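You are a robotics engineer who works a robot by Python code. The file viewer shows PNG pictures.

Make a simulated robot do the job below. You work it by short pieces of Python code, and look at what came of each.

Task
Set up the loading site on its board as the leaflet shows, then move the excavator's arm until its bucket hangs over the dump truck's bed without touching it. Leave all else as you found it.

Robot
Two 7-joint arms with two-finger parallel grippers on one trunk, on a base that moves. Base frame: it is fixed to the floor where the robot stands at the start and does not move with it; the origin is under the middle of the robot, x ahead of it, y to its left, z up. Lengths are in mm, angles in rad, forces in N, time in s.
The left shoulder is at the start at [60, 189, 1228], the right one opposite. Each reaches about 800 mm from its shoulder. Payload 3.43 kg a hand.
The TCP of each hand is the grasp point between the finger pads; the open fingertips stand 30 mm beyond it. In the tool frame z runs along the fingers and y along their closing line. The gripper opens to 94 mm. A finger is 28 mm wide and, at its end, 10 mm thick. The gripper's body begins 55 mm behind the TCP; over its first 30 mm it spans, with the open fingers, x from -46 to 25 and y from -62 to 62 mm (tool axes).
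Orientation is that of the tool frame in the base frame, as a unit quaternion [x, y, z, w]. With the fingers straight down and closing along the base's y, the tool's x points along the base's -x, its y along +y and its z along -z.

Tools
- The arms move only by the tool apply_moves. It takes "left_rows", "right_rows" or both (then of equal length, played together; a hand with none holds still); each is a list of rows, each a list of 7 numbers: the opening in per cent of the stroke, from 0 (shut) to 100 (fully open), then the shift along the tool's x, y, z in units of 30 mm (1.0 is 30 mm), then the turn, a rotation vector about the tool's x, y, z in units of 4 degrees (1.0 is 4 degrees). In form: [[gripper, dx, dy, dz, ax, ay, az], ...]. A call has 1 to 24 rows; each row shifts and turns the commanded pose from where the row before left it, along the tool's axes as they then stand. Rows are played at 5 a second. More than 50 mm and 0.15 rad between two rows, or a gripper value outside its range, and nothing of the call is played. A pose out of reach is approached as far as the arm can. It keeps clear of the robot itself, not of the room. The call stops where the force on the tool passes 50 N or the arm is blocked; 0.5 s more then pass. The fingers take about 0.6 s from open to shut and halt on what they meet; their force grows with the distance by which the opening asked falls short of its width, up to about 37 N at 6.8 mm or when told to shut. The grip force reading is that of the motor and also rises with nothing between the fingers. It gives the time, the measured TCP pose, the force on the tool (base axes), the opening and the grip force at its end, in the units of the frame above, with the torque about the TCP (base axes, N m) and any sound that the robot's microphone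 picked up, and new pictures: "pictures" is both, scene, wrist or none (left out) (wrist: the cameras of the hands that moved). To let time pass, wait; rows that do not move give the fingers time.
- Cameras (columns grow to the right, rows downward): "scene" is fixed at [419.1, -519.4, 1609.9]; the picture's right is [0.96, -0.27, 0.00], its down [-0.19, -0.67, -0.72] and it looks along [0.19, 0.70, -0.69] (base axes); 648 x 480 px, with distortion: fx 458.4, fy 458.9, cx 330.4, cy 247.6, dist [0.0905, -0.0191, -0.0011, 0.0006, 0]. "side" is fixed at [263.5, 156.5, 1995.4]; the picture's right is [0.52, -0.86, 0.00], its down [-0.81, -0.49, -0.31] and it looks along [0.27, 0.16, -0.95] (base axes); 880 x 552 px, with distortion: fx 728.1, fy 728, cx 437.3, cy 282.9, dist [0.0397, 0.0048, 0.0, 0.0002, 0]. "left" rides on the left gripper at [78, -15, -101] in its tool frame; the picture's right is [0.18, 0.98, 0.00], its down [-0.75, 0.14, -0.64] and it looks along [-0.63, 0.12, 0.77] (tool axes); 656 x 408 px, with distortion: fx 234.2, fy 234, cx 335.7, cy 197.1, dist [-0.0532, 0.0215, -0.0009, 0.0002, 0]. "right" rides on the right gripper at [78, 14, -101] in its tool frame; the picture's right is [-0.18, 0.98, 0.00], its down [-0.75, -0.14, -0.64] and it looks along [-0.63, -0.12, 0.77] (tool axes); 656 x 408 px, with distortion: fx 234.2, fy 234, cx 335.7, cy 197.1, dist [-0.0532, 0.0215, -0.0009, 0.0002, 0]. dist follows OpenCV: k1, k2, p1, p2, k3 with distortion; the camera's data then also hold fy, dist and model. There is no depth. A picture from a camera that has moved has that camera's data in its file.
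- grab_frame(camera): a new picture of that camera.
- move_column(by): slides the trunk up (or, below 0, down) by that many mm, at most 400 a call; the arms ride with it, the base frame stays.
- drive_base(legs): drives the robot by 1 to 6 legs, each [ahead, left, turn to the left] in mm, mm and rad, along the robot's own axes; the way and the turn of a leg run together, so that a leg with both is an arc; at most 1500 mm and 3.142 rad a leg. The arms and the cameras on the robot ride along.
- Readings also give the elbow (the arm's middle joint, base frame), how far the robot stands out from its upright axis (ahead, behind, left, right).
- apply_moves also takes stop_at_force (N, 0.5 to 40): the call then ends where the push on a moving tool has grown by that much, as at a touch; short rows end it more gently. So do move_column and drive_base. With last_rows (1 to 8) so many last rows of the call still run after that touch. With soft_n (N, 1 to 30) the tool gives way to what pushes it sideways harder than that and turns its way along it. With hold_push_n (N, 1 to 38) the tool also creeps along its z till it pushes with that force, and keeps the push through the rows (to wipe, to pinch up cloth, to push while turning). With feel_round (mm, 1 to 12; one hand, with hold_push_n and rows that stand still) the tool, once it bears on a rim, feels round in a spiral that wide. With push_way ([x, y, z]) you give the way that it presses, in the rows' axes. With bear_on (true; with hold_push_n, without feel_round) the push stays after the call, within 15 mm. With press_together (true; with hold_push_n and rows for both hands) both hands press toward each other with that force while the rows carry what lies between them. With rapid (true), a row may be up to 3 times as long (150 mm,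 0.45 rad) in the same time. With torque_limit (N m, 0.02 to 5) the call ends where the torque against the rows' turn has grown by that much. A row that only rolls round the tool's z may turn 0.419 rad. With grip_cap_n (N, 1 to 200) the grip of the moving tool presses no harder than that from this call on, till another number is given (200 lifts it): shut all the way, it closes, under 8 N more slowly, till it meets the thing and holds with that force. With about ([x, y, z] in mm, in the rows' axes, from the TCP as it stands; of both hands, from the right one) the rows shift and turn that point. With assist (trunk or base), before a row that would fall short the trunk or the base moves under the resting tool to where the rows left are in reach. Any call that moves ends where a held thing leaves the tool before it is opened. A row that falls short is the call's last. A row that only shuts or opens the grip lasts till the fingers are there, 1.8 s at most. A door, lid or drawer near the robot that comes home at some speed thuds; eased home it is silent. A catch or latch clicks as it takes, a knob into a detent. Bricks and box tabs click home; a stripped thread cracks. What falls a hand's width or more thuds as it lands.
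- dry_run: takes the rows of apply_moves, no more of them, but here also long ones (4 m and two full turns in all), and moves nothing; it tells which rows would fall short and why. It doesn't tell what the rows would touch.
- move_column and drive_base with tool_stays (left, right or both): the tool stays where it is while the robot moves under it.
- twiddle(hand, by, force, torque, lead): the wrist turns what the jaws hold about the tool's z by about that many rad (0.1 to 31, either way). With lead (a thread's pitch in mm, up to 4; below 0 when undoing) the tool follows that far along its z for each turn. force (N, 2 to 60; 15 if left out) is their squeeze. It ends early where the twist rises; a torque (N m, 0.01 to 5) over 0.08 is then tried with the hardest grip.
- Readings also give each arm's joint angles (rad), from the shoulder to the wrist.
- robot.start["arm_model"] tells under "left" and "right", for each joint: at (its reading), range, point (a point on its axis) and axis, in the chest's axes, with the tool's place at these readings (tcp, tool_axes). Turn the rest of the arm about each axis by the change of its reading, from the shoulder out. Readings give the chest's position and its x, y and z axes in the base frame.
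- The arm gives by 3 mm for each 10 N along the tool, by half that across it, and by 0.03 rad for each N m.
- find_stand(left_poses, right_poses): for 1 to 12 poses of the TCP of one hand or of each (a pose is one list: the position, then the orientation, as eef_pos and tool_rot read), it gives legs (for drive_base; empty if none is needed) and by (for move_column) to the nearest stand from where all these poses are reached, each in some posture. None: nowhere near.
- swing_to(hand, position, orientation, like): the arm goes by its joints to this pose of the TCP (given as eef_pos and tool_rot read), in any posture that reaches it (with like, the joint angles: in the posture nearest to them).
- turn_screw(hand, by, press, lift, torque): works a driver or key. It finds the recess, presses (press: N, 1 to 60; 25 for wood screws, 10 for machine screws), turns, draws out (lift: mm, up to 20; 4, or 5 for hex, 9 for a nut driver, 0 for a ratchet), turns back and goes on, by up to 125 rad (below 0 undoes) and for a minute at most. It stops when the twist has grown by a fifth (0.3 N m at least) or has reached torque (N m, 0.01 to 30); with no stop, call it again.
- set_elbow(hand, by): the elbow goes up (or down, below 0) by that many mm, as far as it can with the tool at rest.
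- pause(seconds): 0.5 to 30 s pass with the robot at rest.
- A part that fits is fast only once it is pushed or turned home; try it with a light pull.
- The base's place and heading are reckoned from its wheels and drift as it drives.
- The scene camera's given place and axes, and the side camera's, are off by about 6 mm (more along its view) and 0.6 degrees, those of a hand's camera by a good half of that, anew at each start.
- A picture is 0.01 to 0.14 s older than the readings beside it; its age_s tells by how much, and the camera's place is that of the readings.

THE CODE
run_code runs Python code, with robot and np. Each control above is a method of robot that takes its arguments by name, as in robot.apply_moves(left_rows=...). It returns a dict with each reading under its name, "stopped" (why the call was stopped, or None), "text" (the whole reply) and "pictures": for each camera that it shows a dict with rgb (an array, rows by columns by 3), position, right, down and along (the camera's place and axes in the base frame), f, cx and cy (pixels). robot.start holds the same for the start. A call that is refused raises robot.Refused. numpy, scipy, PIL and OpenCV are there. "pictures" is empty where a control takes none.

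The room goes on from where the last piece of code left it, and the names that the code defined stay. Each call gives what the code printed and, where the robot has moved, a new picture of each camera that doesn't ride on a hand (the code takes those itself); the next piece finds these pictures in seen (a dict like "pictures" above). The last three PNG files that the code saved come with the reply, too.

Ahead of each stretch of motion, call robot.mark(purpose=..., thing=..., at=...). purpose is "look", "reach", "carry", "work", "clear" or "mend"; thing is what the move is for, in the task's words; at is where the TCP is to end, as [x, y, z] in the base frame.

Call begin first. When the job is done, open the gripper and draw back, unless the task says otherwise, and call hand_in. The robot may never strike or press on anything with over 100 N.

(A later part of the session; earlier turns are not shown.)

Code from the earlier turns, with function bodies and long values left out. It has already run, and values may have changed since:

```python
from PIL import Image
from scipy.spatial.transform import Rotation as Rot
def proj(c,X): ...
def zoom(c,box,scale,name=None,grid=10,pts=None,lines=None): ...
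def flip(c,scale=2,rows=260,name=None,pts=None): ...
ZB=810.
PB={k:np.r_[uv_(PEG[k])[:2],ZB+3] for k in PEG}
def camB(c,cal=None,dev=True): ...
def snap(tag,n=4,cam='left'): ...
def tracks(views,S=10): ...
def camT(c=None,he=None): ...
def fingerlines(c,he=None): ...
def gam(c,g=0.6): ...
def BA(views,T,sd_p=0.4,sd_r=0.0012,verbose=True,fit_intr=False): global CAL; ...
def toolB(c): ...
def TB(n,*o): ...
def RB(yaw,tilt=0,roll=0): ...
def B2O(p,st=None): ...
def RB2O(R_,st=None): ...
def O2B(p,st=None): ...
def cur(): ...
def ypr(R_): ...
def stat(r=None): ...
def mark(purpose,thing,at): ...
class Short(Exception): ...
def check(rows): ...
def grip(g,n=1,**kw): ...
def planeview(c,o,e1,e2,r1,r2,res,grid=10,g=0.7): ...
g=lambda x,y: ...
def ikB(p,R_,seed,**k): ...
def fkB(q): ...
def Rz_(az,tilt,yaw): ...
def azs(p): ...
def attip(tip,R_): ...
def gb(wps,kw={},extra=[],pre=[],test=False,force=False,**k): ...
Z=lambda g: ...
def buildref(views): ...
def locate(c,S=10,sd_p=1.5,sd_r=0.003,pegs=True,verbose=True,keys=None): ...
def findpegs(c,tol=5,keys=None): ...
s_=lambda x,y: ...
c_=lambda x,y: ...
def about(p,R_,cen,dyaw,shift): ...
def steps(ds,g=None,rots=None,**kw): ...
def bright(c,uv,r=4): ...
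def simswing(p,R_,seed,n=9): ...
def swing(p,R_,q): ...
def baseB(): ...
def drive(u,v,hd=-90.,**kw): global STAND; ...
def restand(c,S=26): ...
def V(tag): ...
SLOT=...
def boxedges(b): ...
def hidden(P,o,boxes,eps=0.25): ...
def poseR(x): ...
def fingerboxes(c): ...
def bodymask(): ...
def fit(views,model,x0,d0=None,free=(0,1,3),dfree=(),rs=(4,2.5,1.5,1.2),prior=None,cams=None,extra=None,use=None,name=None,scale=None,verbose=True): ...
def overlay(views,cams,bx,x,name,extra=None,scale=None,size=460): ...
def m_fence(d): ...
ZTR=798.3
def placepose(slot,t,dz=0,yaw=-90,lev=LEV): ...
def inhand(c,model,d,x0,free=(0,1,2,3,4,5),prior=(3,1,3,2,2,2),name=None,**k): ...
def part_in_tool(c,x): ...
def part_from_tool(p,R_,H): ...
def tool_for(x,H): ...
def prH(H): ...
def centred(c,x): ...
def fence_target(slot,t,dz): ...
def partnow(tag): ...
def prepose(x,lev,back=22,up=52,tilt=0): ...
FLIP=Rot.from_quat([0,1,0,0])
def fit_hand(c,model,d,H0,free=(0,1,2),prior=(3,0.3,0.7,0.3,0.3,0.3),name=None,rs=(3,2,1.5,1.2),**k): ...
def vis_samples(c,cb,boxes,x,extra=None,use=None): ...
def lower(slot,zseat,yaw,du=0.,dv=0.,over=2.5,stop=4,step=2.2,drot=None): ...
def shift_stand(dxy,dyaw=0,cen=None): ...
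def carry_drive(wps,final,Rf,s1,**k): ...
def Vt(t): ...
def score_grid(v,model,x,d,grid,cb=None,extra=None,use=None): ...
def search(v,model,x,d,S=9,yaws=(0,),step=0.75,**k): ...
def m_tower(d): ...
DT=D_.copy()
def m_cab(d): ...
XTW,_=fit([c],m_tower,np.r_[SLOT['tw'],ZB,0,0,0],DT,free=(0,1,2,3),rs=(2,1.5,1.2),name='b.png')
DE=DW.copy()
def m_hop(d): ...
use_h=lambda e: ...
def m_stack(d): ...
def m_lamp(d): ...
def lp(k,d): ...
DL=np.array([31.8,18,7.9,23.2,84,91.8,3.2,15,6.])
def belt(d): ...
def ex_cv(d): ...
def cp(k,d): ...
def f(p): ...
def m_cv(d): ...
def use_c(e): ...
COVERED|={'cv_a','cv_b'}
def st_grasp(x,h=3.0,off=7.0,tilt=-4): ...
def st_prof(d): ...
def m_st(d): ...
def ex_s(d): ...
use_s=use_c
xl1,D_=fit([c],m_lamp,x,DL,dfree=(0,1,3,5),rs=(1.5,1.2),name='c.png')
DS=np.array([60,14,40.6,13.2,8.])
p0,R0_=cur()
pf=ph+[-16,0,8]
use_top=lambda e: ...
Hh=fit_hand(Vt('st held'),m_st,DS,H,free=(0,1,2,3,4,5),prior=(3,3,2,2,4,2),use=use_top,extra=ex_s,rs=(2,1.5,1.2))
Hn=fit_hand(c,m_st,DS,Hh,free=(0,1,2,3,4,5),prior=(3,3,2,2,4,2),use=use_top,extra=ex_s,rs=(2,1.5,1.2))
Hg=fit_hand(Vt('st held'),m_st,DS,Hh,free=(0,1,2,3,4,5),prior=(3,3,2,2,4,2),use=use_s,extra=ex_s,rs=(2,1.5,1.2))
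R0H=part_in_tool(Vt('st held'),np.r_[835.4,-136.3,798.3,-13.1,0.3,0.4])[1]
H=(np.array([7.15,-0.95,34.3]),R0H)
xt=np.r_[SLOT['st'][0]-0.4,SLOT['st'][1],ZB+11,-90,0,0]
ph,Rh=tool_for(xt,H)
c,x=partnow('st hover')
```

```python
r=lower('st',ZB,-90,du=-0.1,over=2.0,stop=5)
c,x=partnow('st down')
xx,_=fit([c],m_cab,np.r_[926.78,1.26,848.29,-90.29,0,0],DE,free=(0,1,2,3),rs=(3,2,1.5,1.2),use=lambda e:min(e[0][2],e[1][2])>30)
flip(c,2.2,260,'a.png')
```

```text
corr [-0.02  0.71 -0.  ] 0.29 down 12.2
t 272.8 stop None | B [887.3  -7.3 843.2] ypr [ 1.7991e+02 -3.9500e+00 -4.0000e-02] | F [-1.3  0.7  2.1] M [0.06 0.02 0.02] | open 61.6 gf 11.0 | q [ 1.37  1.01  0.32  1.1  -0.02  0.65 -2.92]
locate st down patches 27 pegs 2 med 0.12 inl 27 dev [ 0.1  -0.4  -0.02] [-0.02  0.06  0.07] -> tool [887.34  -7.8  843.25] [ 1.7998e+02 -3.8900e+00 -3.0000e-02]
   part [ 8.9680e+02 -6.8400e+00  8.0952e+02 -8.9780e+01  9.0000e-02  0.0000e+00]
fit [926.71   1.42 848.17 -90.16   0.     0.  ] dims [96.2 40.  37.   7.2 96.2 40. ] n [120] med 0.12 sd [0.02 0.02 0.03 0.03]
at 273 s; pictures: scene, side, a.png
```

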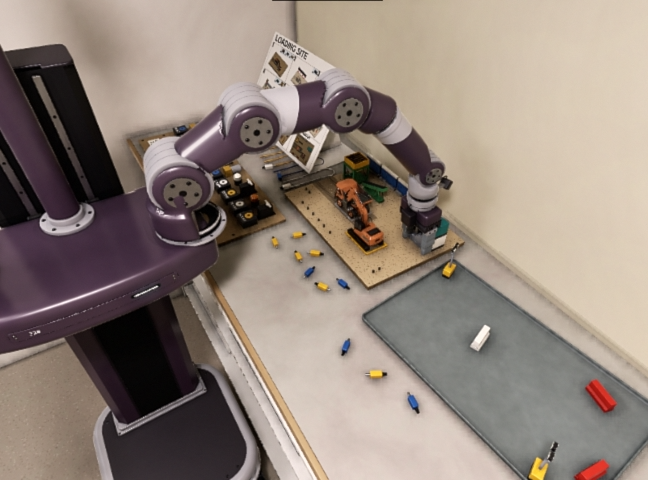

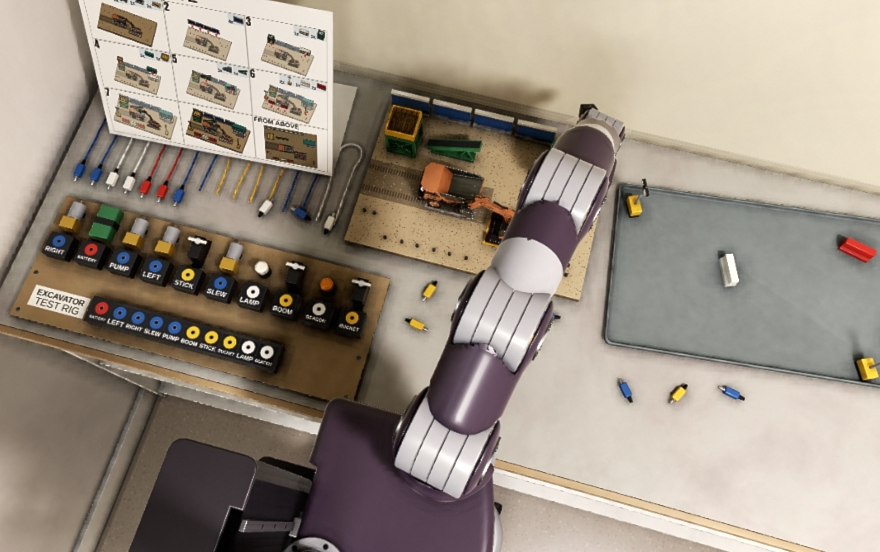

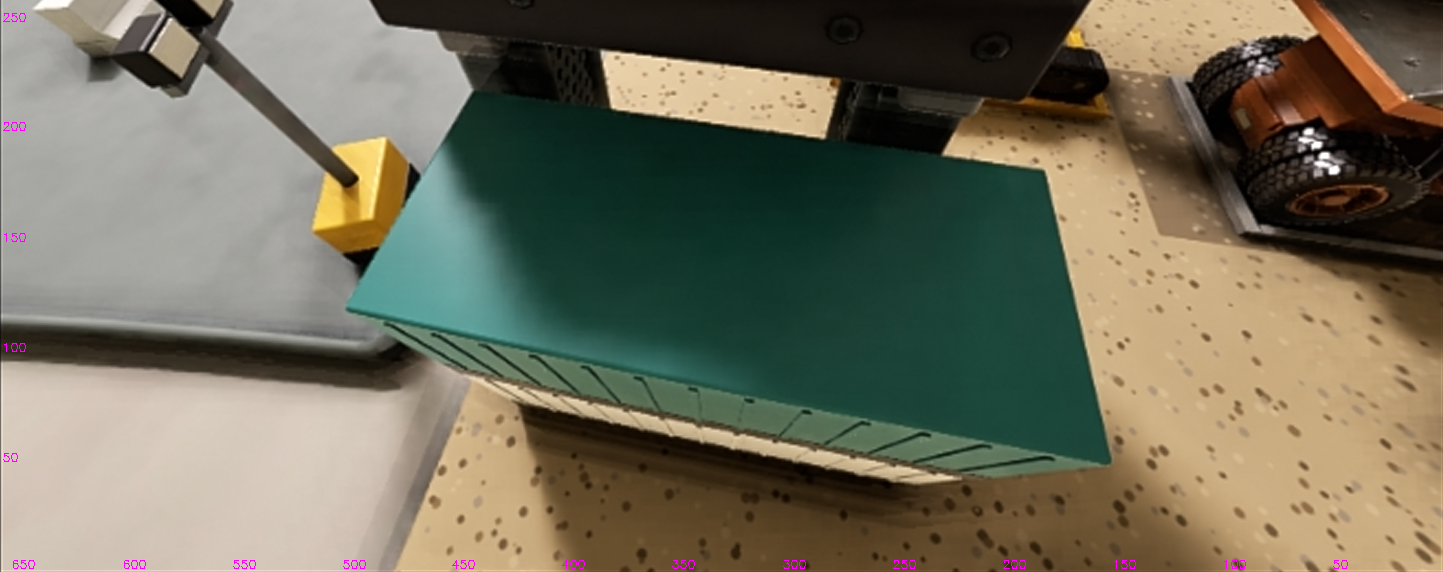

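```python
COVERED|={'st_a','st_b'}
def lamp_grasp(x,yaw,lev=41.5,tilt=0):
    R_=RB(yaw,tilt); return np.asarray(x[:3],float)-R_.apply([0,0,lev]),R_
pg,Rg=lamp_grasp(xl1,xl1[3]-180); a=np.radians(xl1[3]); ax=np.array([np.cos(a),np.sin(a),0])
pp=pg-42*ax+[0,0,34]; print(pg,pp)
p0,R0_=cur()
mark('clear','grey stairs',p0+[-25,0,12])
r=gb([(p0+[-26,0,14],R0_,76)],pre=[Z(70),Z(76)],vmax=16,blend=6)
c=snap('st rel'); locate(c)
mark('reach','lamp mast',pg)
r=gb([(np.array([838,-70,878.]),RB(-168,-1),52),(pp,Rg,40)],vmax=30,blend=14)
c=snap('l1 pre'); locate(c)
x=search(c,m_lamp,xl1,DL,S=5); xl1,D_=fit([c],m_lamp,x,DL,dfree=(0,1,3,5),rs=(1.5,1.2),name='b.png')
flip(c,2.2,260,'a.png')
```

```text
[ 898.71130133 -116.82399901  839.8       ] [ 860.15320829 -133.4755293   873.8       ]
t 274.5 stop None | B [862.1  -8.3 856.1] ypr [ 1.7984e+02 -3.8300e+00 -1.2000e-01] | F [-0.2  0.1 -1.4] M [-0.03 -0.    0.  ] | open 71.7 gf 0.0 | q [ 1.36  0.89  0.38  1.23 -0.03  0.58 -2.91]
    rows 5 miss [ 0.8 -0.5 -1.1] [ 0.09  0.06 -0.13]
locate st rel patches 45 pegs 0 med 0.08 inl 44 dev [ 0.36  0.73 -0.29] [-0.05  0.    0.14] -> tool [862.49  -7.84 855.86] [ 1.7998e+02 -3.8300e+00 -7.0000e-02]
t 276.1 stop None | B [ 856.9 -135.4  874.1] ypr [-1.5687e+02 -5.0000e-02  1.5000e-01] | F [ 0.2 -0.9  0.3] M [-0.    0.02  0.01] | open 47.6 gf 0.0 | q [ 1.13  1.04  0.24  1.01  0.    0.84 -2.29]
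    rows 6 miss [-3.2 -1.9  0.3] [-0.12 -0.11 -0.23]
locate l1 pre patches 46 pegs 2 med 0.04 inl 46 dev [0.9  1.4  0.06] [-0.08 -0.02  0.07] -> tool [ 858.01 -133.78  874.84] [-1.567e+02 -5.000e-02  9.000e-02]
search 16.53 [ 899.  -117.3  798.3   23.4    0.     0. ]
fit [ 899.07 -117.43  798.3    23.58    0.      0.  ] dims [31.42 17.69  7.9  24.01 84.   91.14  3.2  15.    6.  ] n [319] med 0.26 sd [0.05 0.05 0.14 0.15 0.11 0.48 0.18]
at 276 s; pictures: scene, side, b.png, a.png
```

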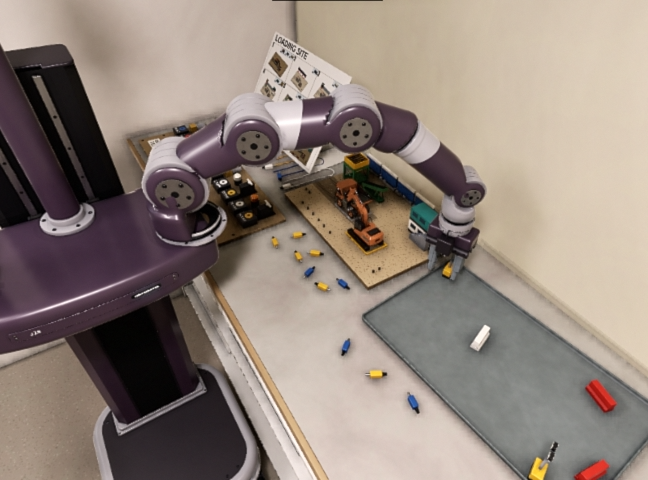

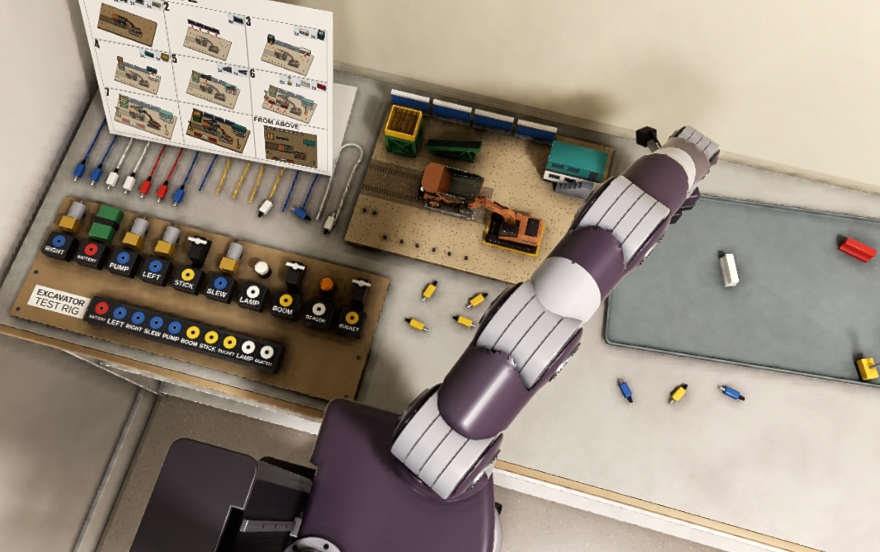

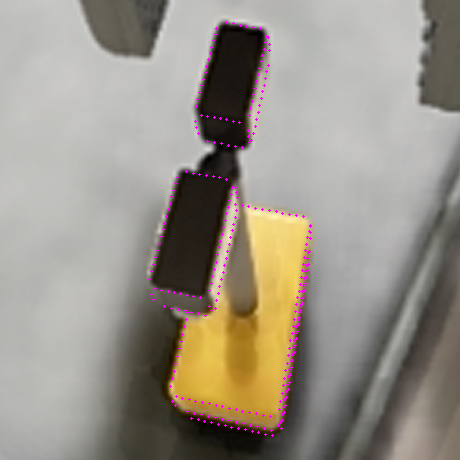

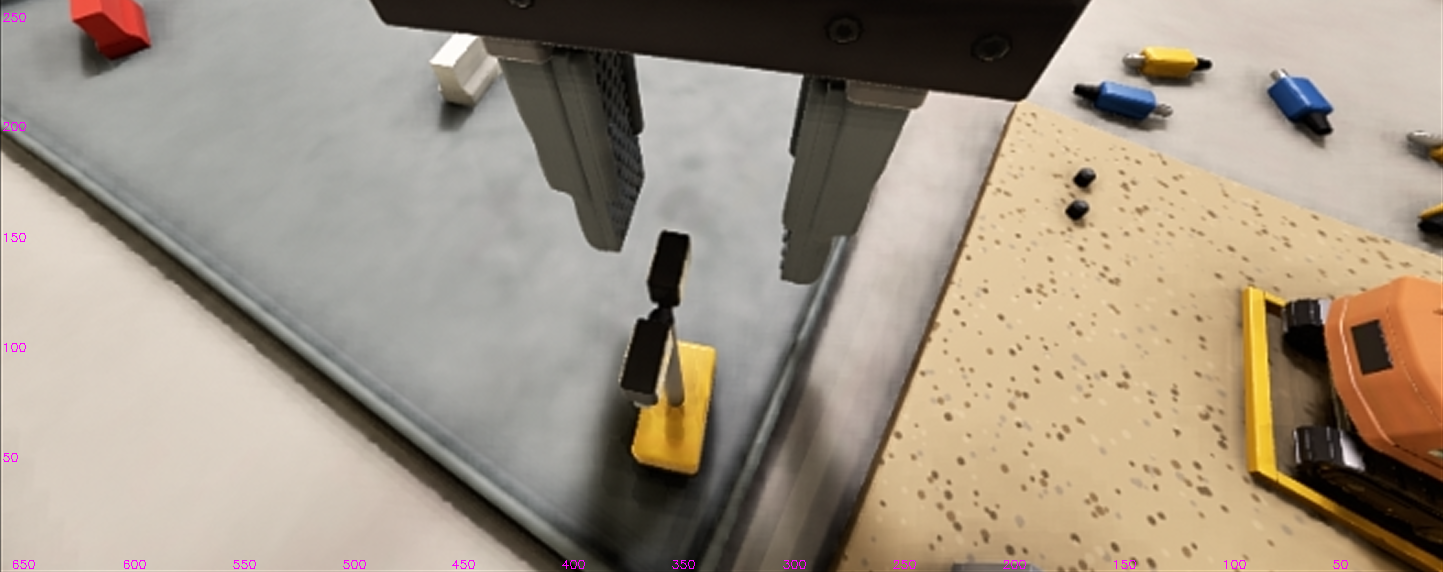

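```python
DL=np.array([31.7,17.8,7.9,23.4,84,91.5,3.2,15,6.])
xl1,_=fit([c],m_lamp,xl1,DL,rs=(1.5,1.2))
pg,Rg=lamp_grasp(xl1,xl1[3]-180,lev=41.5)
r=gb([(pg+[0,0,16]-6*ax,Rg,36),(pg,Rg,32)],vmax=18,blend=8,kw=dict(stop_at_force=4))
c=snap('l1 at'); locate(c)
x=search(c,m_lamp,xl1,DL,S=3); x,_=fit([c],m_lamp,x,DL,free=(0,1,2,3),prior=[3,3,1,3,1,1],rs=(1.5,1.2),name='b.png')
H0=part_in_tool(c,x); print(H0[0].round(2),H0[1].as_euler('ZYX',degrees=True).round(2))
flip(c,2.2,260,'a.png')
```

```text
fit [ 899.03 -117.43  798.3    23.53    0.      0.  ] dims [31.7 17.8  7.9 23.4 84.  91.5  3.2 15.   6. ] n [319] med 0.3 sd [0.03 0.03 0.15]
t 279.8 stop None | B [ 897.4 -118.5  839.4] ypr [-1.5634e+02  1.0000e-02 -1.0000e-01] | F [ 0.6  0.4 -0.3] M [ 0.01  0.02 -0.02] | open 30.0 gf 0.0 | q [ 1.18  1.29  0.13  0.76  0.    0.96 -2.34]
    rows 5 miss [-1.6 -1.  -0.4] [0.09 0.05 0.13]
locate l1 at patches 23 pegs 0 med 0.07 inl 22 dev [0.75 0.14 0.63] [-0.1  -0.06  0.07] -> tool [ 898.33 -118.57  840.03] [-1.5627e+02 -1.0000e-02  1.0000e-02]
search 14.22 [ 899.  -118.2  798.3   23.5    0.     0. ]
fit [ 898.16 -118.71  796.13   25.39    0.      0.  ] dims [31.7 17.8  7.9 23.4 84.  91.5  3.2 15.   6. ] n [201] med 0.4 sd [0.11 0.08 0.21 0.24]
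[-0.22  0.05 43.9 ] [-1.6600e+00 -1.0000e-02 -1.7999e+02]
at 280 s; pictures: scene, side, b.png, a.png
```

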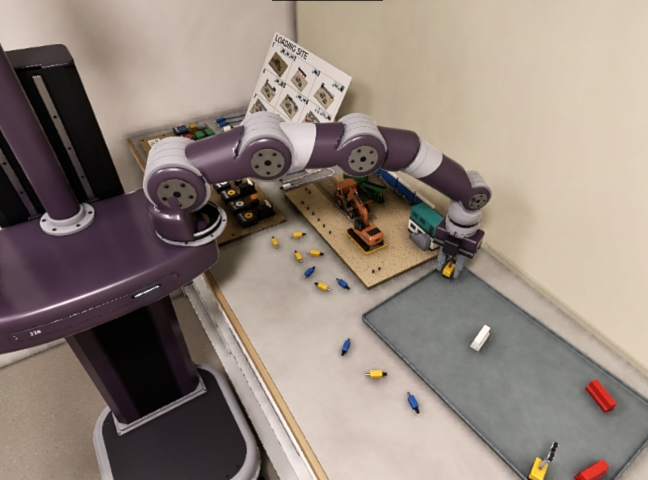

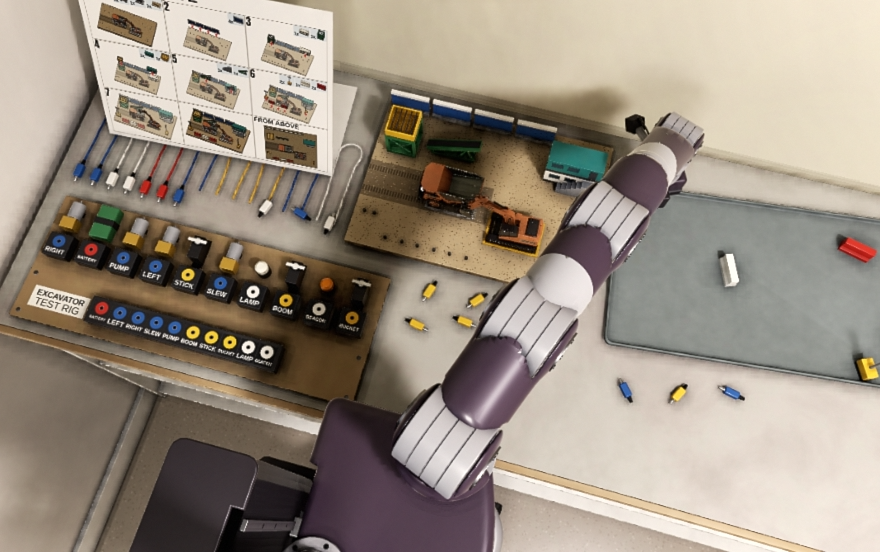

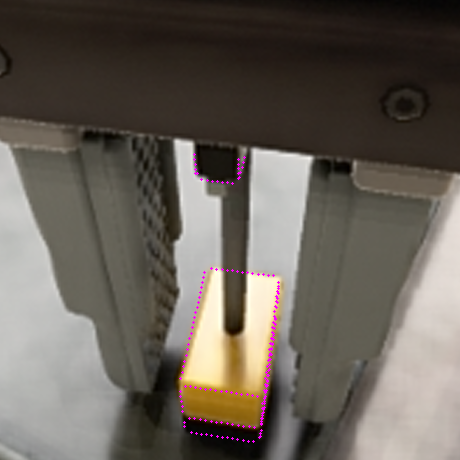

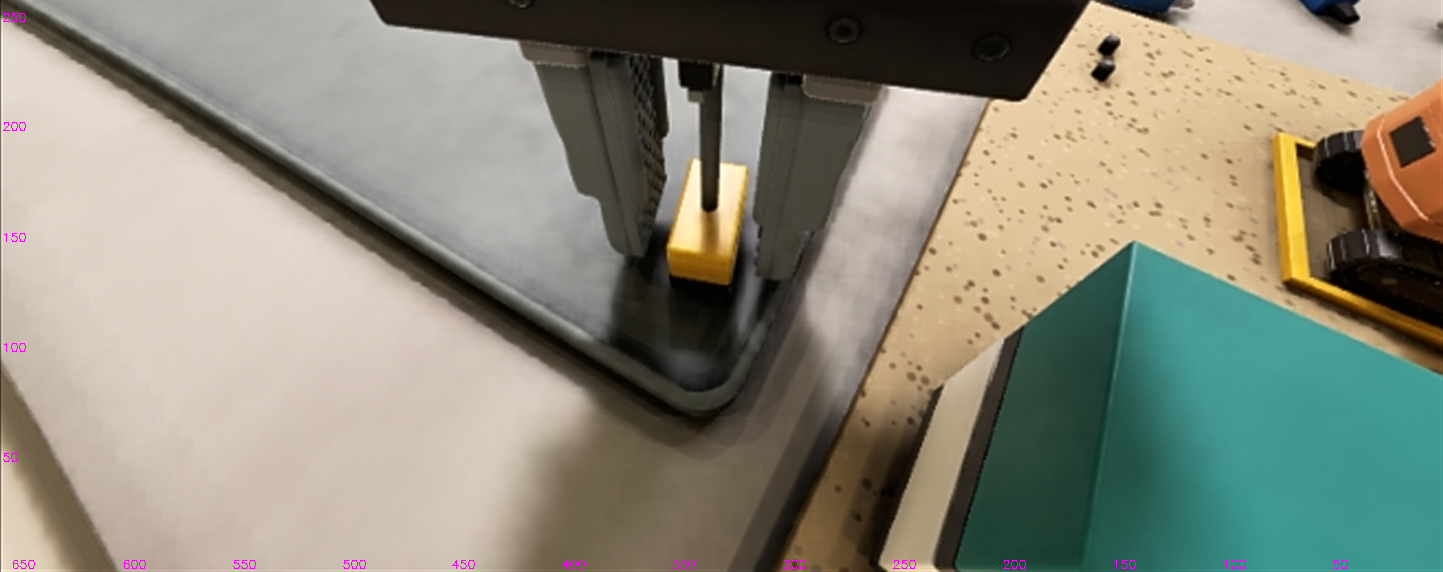

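```python
def m_lamp(d):
    L,W,hb,hy,zh0,zh1,x0,x1,t=d[0]/2,d[1]/2,d[2],d[3],d[4],d[5],d[6],d[7],d[8]/2
    return [(-d[9]/2,d[9]/2,-d[10]/2,d[10]/2,0,hb),(-L,L,-W,W,hb,hy),(x0,x1,-t,t,zh0,zh1),(-x1,-x0,-t,t,zh0,zh1),(-2.2,2.2,-2.2,2.20377,hy,zh0)]
use_l=lambda e: not (abs(e[0][0])<2.3 and abs(e[1][0])<2.3)
DL=np.array([31.7,17.8,7.9,23.4,84,91.5,3.2,15,6.,31.7,17.8])
ims=[]
for t in ('l1 at','st front','st hover','st at','ho at','l1 pre'):
    v=Vt(t); x=search(v,m_lamp,np.r_[899,-117.4,ZTR,23.4,0,0],DL,S=3,step=0.5,use=use_l); x,D_=fit([v],m_lamp,x,DL,dfree=range(11),rs=(1.5,1.2,1.2),use=use_l,name='a.png'); ims.append(np.array(Image.open('a.png')))
Image.fromarray(np.vstack([np.hstack(ims[:3]),np.hstack(ims[3:])])).save('a.png')
```

```text
search 14.71 [ 899.  -117.9  798.3   23.4    0.     0. ]
fit [ 899.86 -117.46  798.3    24.29    0.      0.  ] dims [29.94 17.03  8.33 25.05 83.03 91.5   3.21 13.69  5.9  29.94 18.25] n [197] med 0.18 sd [0.3  0.21 0.22 0.24 0.13 0.6  0.58 0.58 2.33 2.33 0.49 0.17 0.34 0.17]
search 16.24 [ 898.5 -117.4  798.3   23.4    0.     0. ]
fit [ 898.77 -117.49  798.3    23.3     0.      0.  ] dims [31.03 17.33  7.68 23.46 83.93 91.3   3.61 14.45  6.34 31.37 17.18] n [306] med 0.11 sd [0.07 0.17 0.14 0.13 0.11 0.2  0.22 0.14 0.12 0.06 0.07 0.06 0.22 0.21]
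search 16.13 [ 899.  -117.4  798.3   23.4    0.     0. ]
fit [ 898.93 -117.41  798.3    23.36    0.      0.  ] dims [30.86 17.31  7.59 23.48 83.54 91.6   3.45 14.55  5.64 31.07 17.28] n [296] med 0.13 sd [0.09 0.19 0.15 0.13 0.1  0.22 0.22 0.14 0.12 0.07 0.08 0.07 0.22 0.2 ]
search 14.6 [ 898.  -115.9  798.3   23.4    0.     0. ]
fit [ 898.6  -116.23  798.3    23.27    0.      0.  ] dims [31.68 17.9   8.28 22.95 83.08 91.08  3.55 14.92  5.55 31.59 17.89] n [471] med 0.1 sd [0.08 0.06 0.08 0.12 0.09 0.14 0.18 0.09 0.07 0.03 0.03 0.04 0.12 0.14]
search 15.78 [ 901.  -115.4  798.3   23.4    0.     0. ]
fit [ 900.09 -116.38  798.3    23.47    0.      0.  ] dims [30.83 17.52  8.28 24.81 84.45 92.51  3.14 15.03  5.91 31.19 17.17] n [321] med 0.16 sd [0.21 0.21 0.11 0.23 0.11 0.33 0.37 0.2  0.17 0.09 0.09 0.05 0.38 0.18]
search 16.82 [ 899.  -117.4  798.3   23.4    0.     0. ]
fit [ 898.33 -118.19  798.3    23.58    0.      0.  ] dims [31.91 18.25  0.44 20.02 79.99 88.81  3.55 15.28  6.01 31.93 17.89] n [320] med 0.16 sd [0.18 0.2  0.11 0.33 0.19 0.86 1.25 0.78 0.66 0.12 0.12 0.06 0.45 0.22]
at 280 s; pictures: a.png
```

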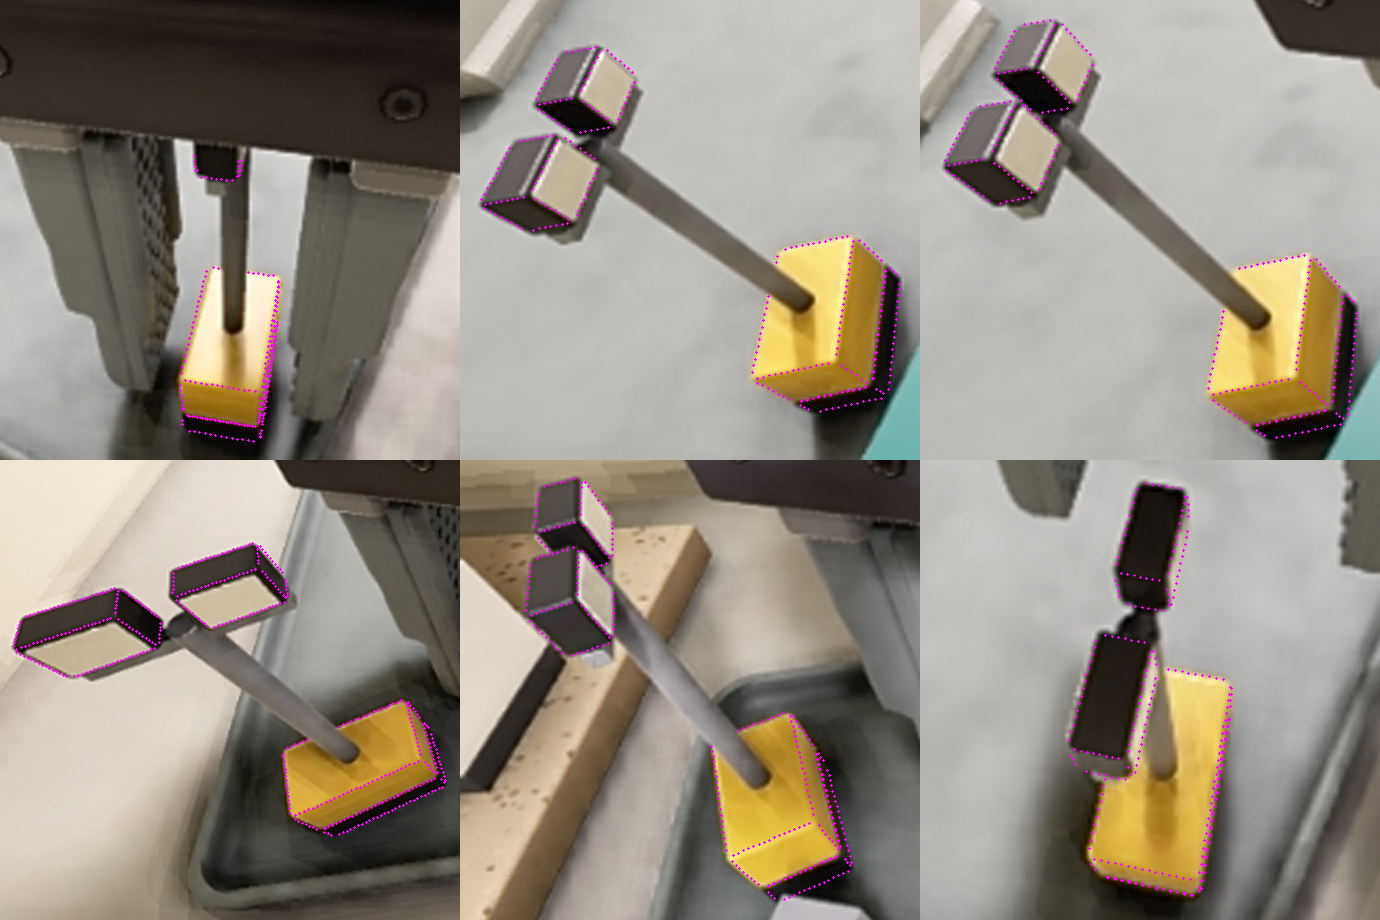

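```python
DL=np.array([31.1,17.4,7.8,23.4,83.6,91.4,3.5,14.7,5.8,31.3,17.4])
xk=np.r_[898.85,-117.45,ZTR,23.35,0,0]
x,DLh=fit([c],m_lamp,xk,DL,free=(0,1,3),dfree=(0,1,2,3,4,8,9,10),rs=(1.5,1.2,1.2),use=use_l,prior=[0.1,0.1,1,0.1,1,1])
H0=part_in_tool(c,xk); print(H0[0].round(2))
r=grip(0,grip_cap_n=12)
c=snap('l1 held')
Rl=FLIP.inv()*Rot.from_euler('z',np.pi)
H=fit_hand(c,m_lamp,DLh,(H0[0]*[1,0,1],Rl),free=(0,1,2,3,5),prior=(2,2,0.5,1,1,1),name='b.png',use=use_l,rs=(1.5,1.2))
print(part_from_tool(*toolB(c),H).round(2))
flip(c,2.2,260,'a.png')
```

```text
fit [ 898.88 -117.62  798.3    23.62    0.      0.  ] dims [30.4  18.1   6.73 23.53 83.19 91.4   3.5  14.7   5.97 30.49 17.71] n [198] med 0.16 sd [0.09 0.08 0.18 0.17 0.1  0.31 0.21 0.16 0.14 0.26 0.15]
[ 0.92 -0.82 41.73]
t 281.1 stop None | B [ 897.5 -118.2  840.9] ypr [-1.5643e+02  1.0000e-02 -1.1000e-01] | F [-0.1  0.1  0.9] M [ 0.04  0.05 -0.02] | open 17.1 gf 10.9 | q [ 1.18  1.29  0.13  0.76 -0.    0.96 -2.34]
fit [-0.3  -0.42 -0.87  0.37  0.   -0.26] dims [30.4  18.1   6.73 23.53 83.19 91.4   3.5  14.7   5.97 30.49 17.71] n [90] med 0.19 sd [0.13 0.17 0.24 0.53 0.1 ]
in tool [ 0.62  0.42 42.59] [  0.     0.4  179.63]
[ 8.9819e+02 -1.1824e+02  7.9829e+02  2.3940e+01  1.0000e-02 -1.5000e-01]
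at 281 s; pictures: scene, side, b.png, a.png
```

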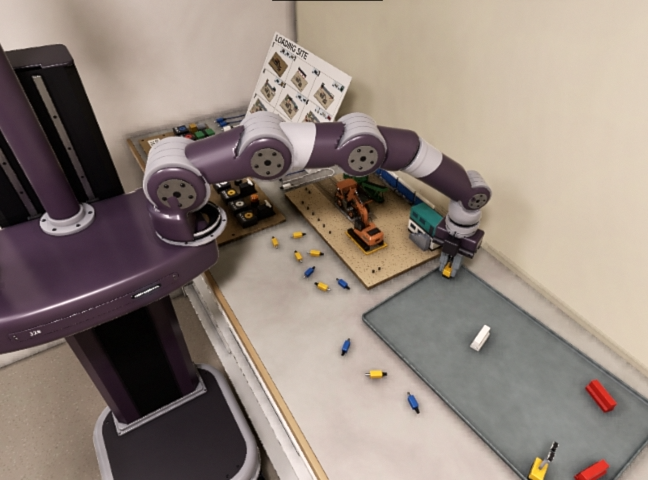

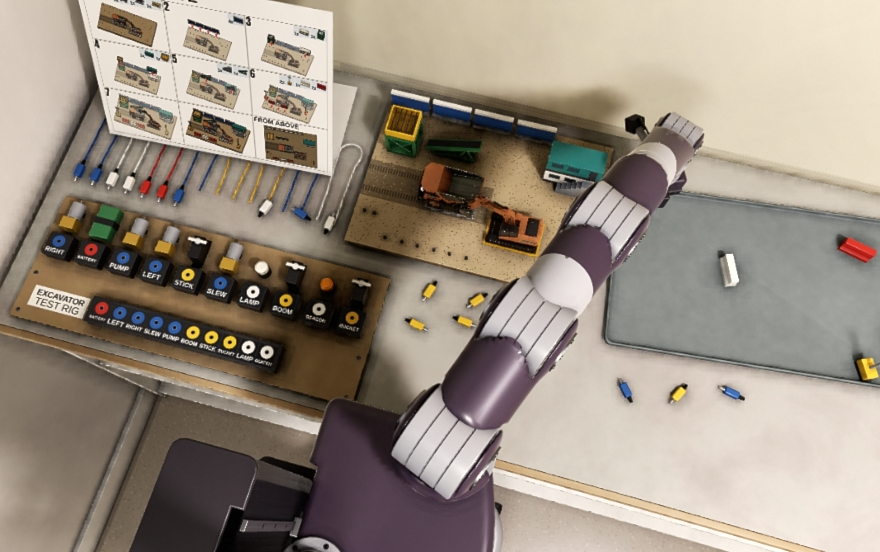

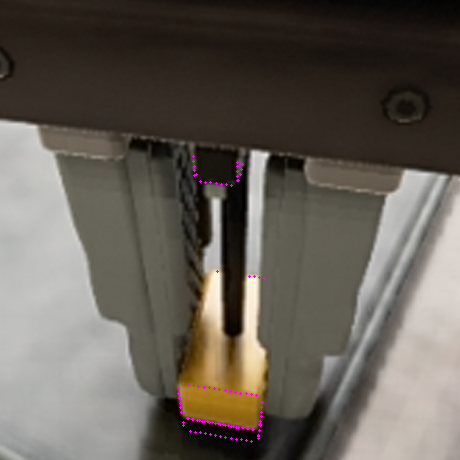

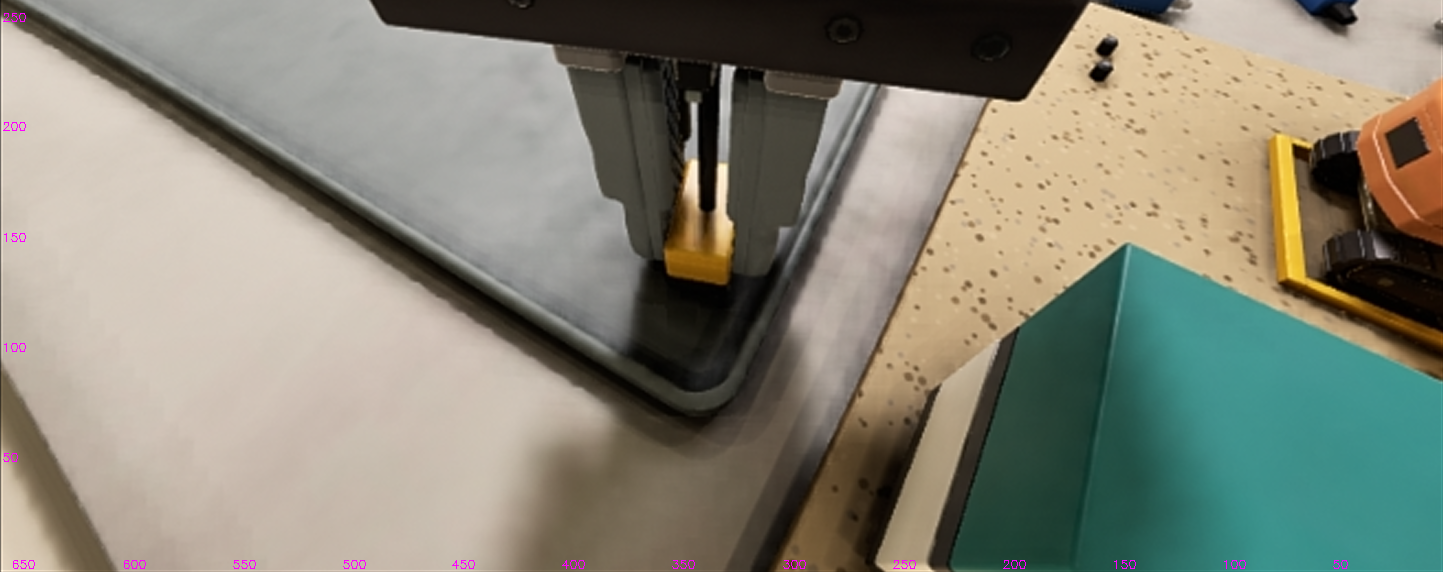

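```python
H=(np.array([0.75,0.3,42.2]),Rl)
xt=np.r_[SLOT['l1'],ZB+13,90,0,0]; ph,Rh=tool_for(xt,H); print(ph.round(1),ypr(Rh))
mark('carry','lamp mast',ph)
p0,R0_=cur()
wps=[(p0+[-4,0,24],R0_,0),(np.array([800,-100,880.]),RB(-140),0),(np.array([715,-10,880.]),RB(-122),0),(np.array([708,190,880.]),RB(-98),0),(ph+[-8,-14,12],Rh,0),(ph,Rh,0)]
r=gb(wps,vmax=36,blend=18)
c,x=partnow('l1 hover')
H2=fit_hand(c,m_lamp,DLh,H,free=(0,1,2,3,5),prior=(2,2,1,1,1,1),name='b.png',use=use_l,rs=(2,1.5,1.2))
print(part_from_tool(*toolB(c),H2).round(2),SLOT['l1'])
flip(c,2.2,260,'a.png')
```

```text
[765.7 329.9 865.2] [-90.  -0.   0.]
t 285.8 stop None | B [768.3 330.6 861.3] ypr [-9.008e+01  3.100e-01 -5.000e-02] | F [ 0.1  0.2 -0.4] M [-0.01  0.01  0.  ] | open 17.1 gf 9.8 | q [ 2.13  0.79  0.44  1.32  0.    0.59 -2.13]
    rows 18 miss [ 2.6  0.7 -3.9] [-0.31  0.05 -0.08]
locate l1 hover patches 9 pegs 0 med 0.06 inl 9 dev [-0.56 -1.64  0.1 ] [ 0.02  0.02 -0.  ] -> tool [767.68 329.02 861.41] [-9.009e+01  2.900e-01 -6.000e-02]
   part [7.6793e+02 3.2955e+02 8.1920e+02 8.9910e+01 2.9000e-01 6.0000e-02]
fit [-0.23  0.05 -0.59  0.08  0.   -0.17] dims [30.4  18.1   6.73 23.53 83.19 91.4   3.5  14.7   5.97 30.49 17.71] n [103] med 0.18 sd [0.13 0.14 0.23 0.44 0.07]
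in tool [ 0.52  0.25 42.79] [  0.     0.27 179.92]
[ 7.6789e+02  3.2932e+02  8.1862e+02  8.9990e+01  2.9000e-01 -1.1000e-01] (765.95, 330.65)
at 286 s; pictures: scene, side, b.png, a.png
```

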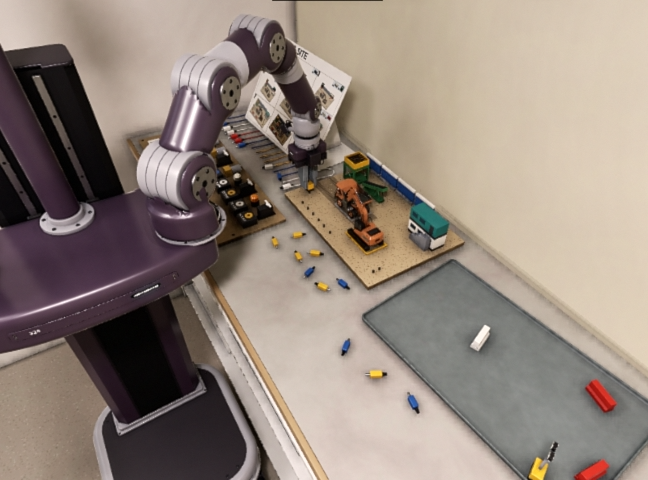

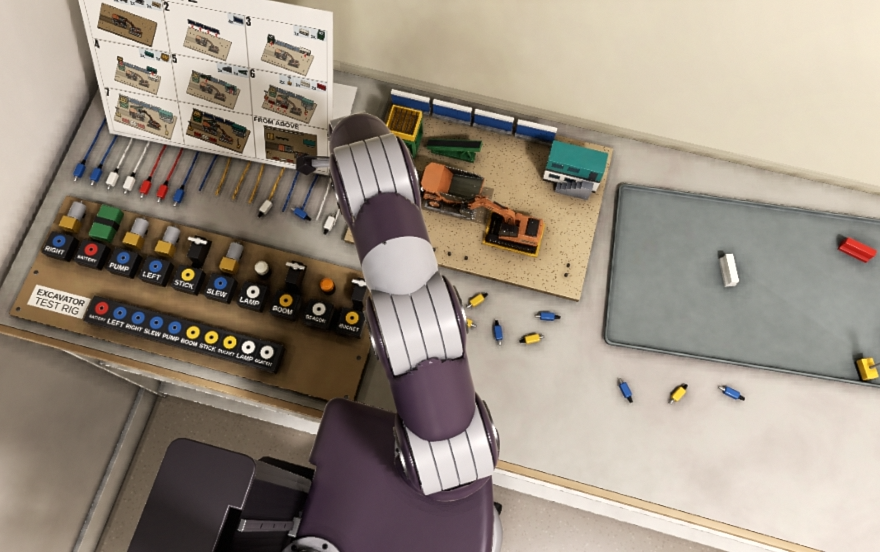

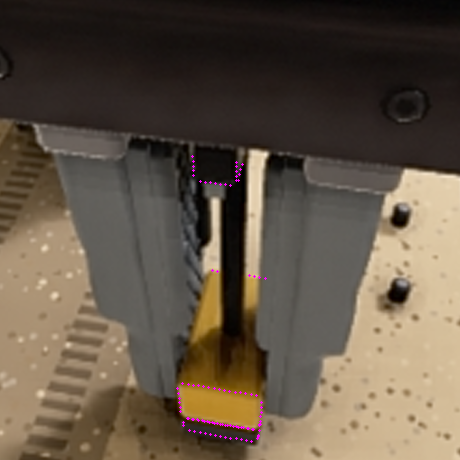

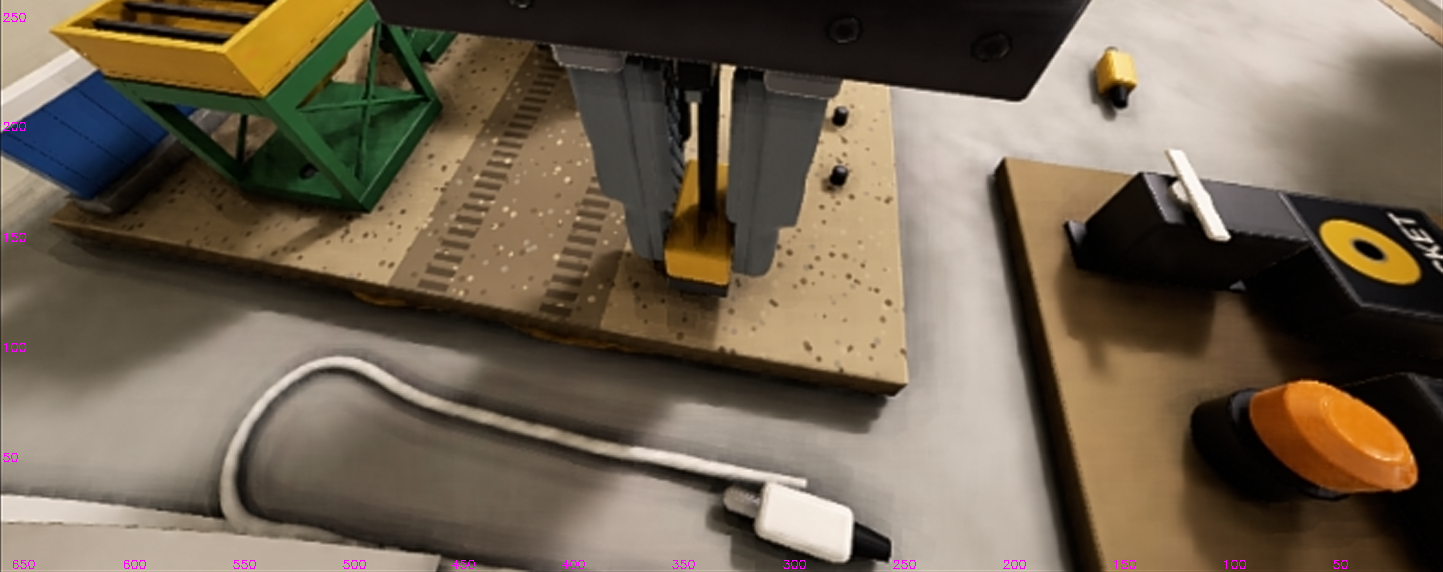

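```python
x,_=fit([c],m_tower,XTW,DT,free=(0,1,2,3),rs=(2,1.5,1.2),use=lambda e:max(e[0][2],e[1][2])<56,name='b.png'); print(XTW.round(2))
cb=camB(c); pts=proj(cb,np.array([PB[k] for k in ('b1a','b1b')])); print(pts,PB['b1a'])
cor=proj(cb,np.array([[704,359,ZB],[1004,359,ZB]]))
zoom(gam(c,0.7),(235,70,310,225),6,name='a.png',pts=np.vstack([pts,cor]))
```

```text
fit [9.1667e+02 3.0818e+02 8.1015e+02 5.0000e-01 0.0000e+00 0.0000e+00] dims [54.09 57.42  6.35  7.13  4.8   7.57 53.92] n [464] med 0.15 sd [0.13 0.07 0.12 0.06]
[9.1603e+02 3.0823e+02 8.1022e+02 2.8000e-01 0.0000e+00 0.0000e+00]
[[274.66360493 179.09734208]
 [274.04199373 206.43188746]] [726.27536837 290.19829549 812.7734832 ]
at 286 s; pictures: b.png, a.png
```

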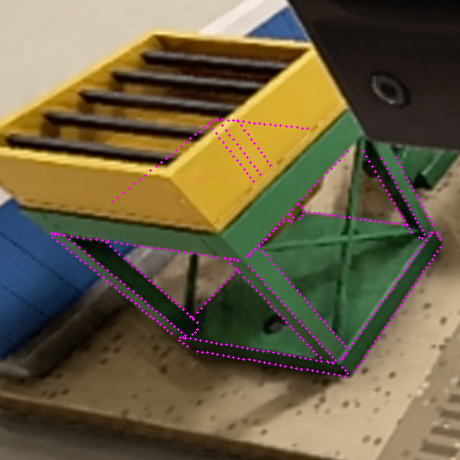

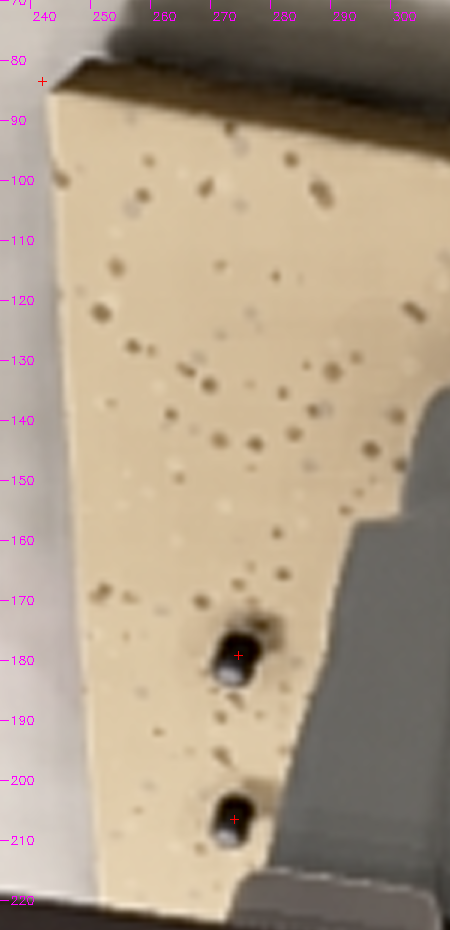

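```python
H=(np.array([0.65,0.28,42.5]),Rl)
r=lower('l1',ZB,90,du=-0.1,over=2.0,stop=4,step=2.0)
c,x=partnow('l1 down')
H2=fit_hand(c,m_lamp,DLh,H,free=(0,1,2,3,4,5),prior=(2,2,1,1,1,1),name='b.png',use=use_l,rs=(2,1.5,1.2))
print(part_from_tool(*toolB(c),H2).round(2),SLOT['l1'])
flip(c,2.2,260,'a.png')
```

```text
corr [-2.06  1.2   0.  ] 0.09 down 10.9
t 287.3 stop None | B [767.  331.1 852. ] ypr [-9.014e+01  2.000e-01 -3.000e-02] | F [-0.6 -1.2  1.7] M [-0.02  0.08  0.02] | open 17.1 gf 10.4 | q [ 2.13  0.81  0.45  1.31  0.01  0.58 -2.14]
locate l1 down patches 7 pegs 0 med 0.05 inl 7 dev [-0.77 -0.95  0.4 ] [-0.03  0.06  0.05] -> tool [766.17 330.16 852.42] [-9.009e+01  2.300e-01 -9.000e-02]
   part [7.6639e+02 3.3064e+02 8.0991e+02 8.9910e+01 2.3000e-01 9.0000e-02]
fit [-0.33 -0.07 -0.81  0.28 -0.24 -0.14] dims [30.4  18.1   6.73 23.53 83.19 91.4   3.5  14.7   5.97 30.49 17.71] n [98] med 0.13 sd [0.22 0.16 0.55 0.48 0.21 0.08]
in tool [ 0.32  0.35 43.31] [  0.38   0.21 179.72]
[ 7.6645e+02  3.3031e+02  8.0910e+02  9.0190e+01 -1.0000e-02 -5.0000e-02] (765.95, 330.65)
at 287 s; pictures: scene, side, b.png, a.png
```

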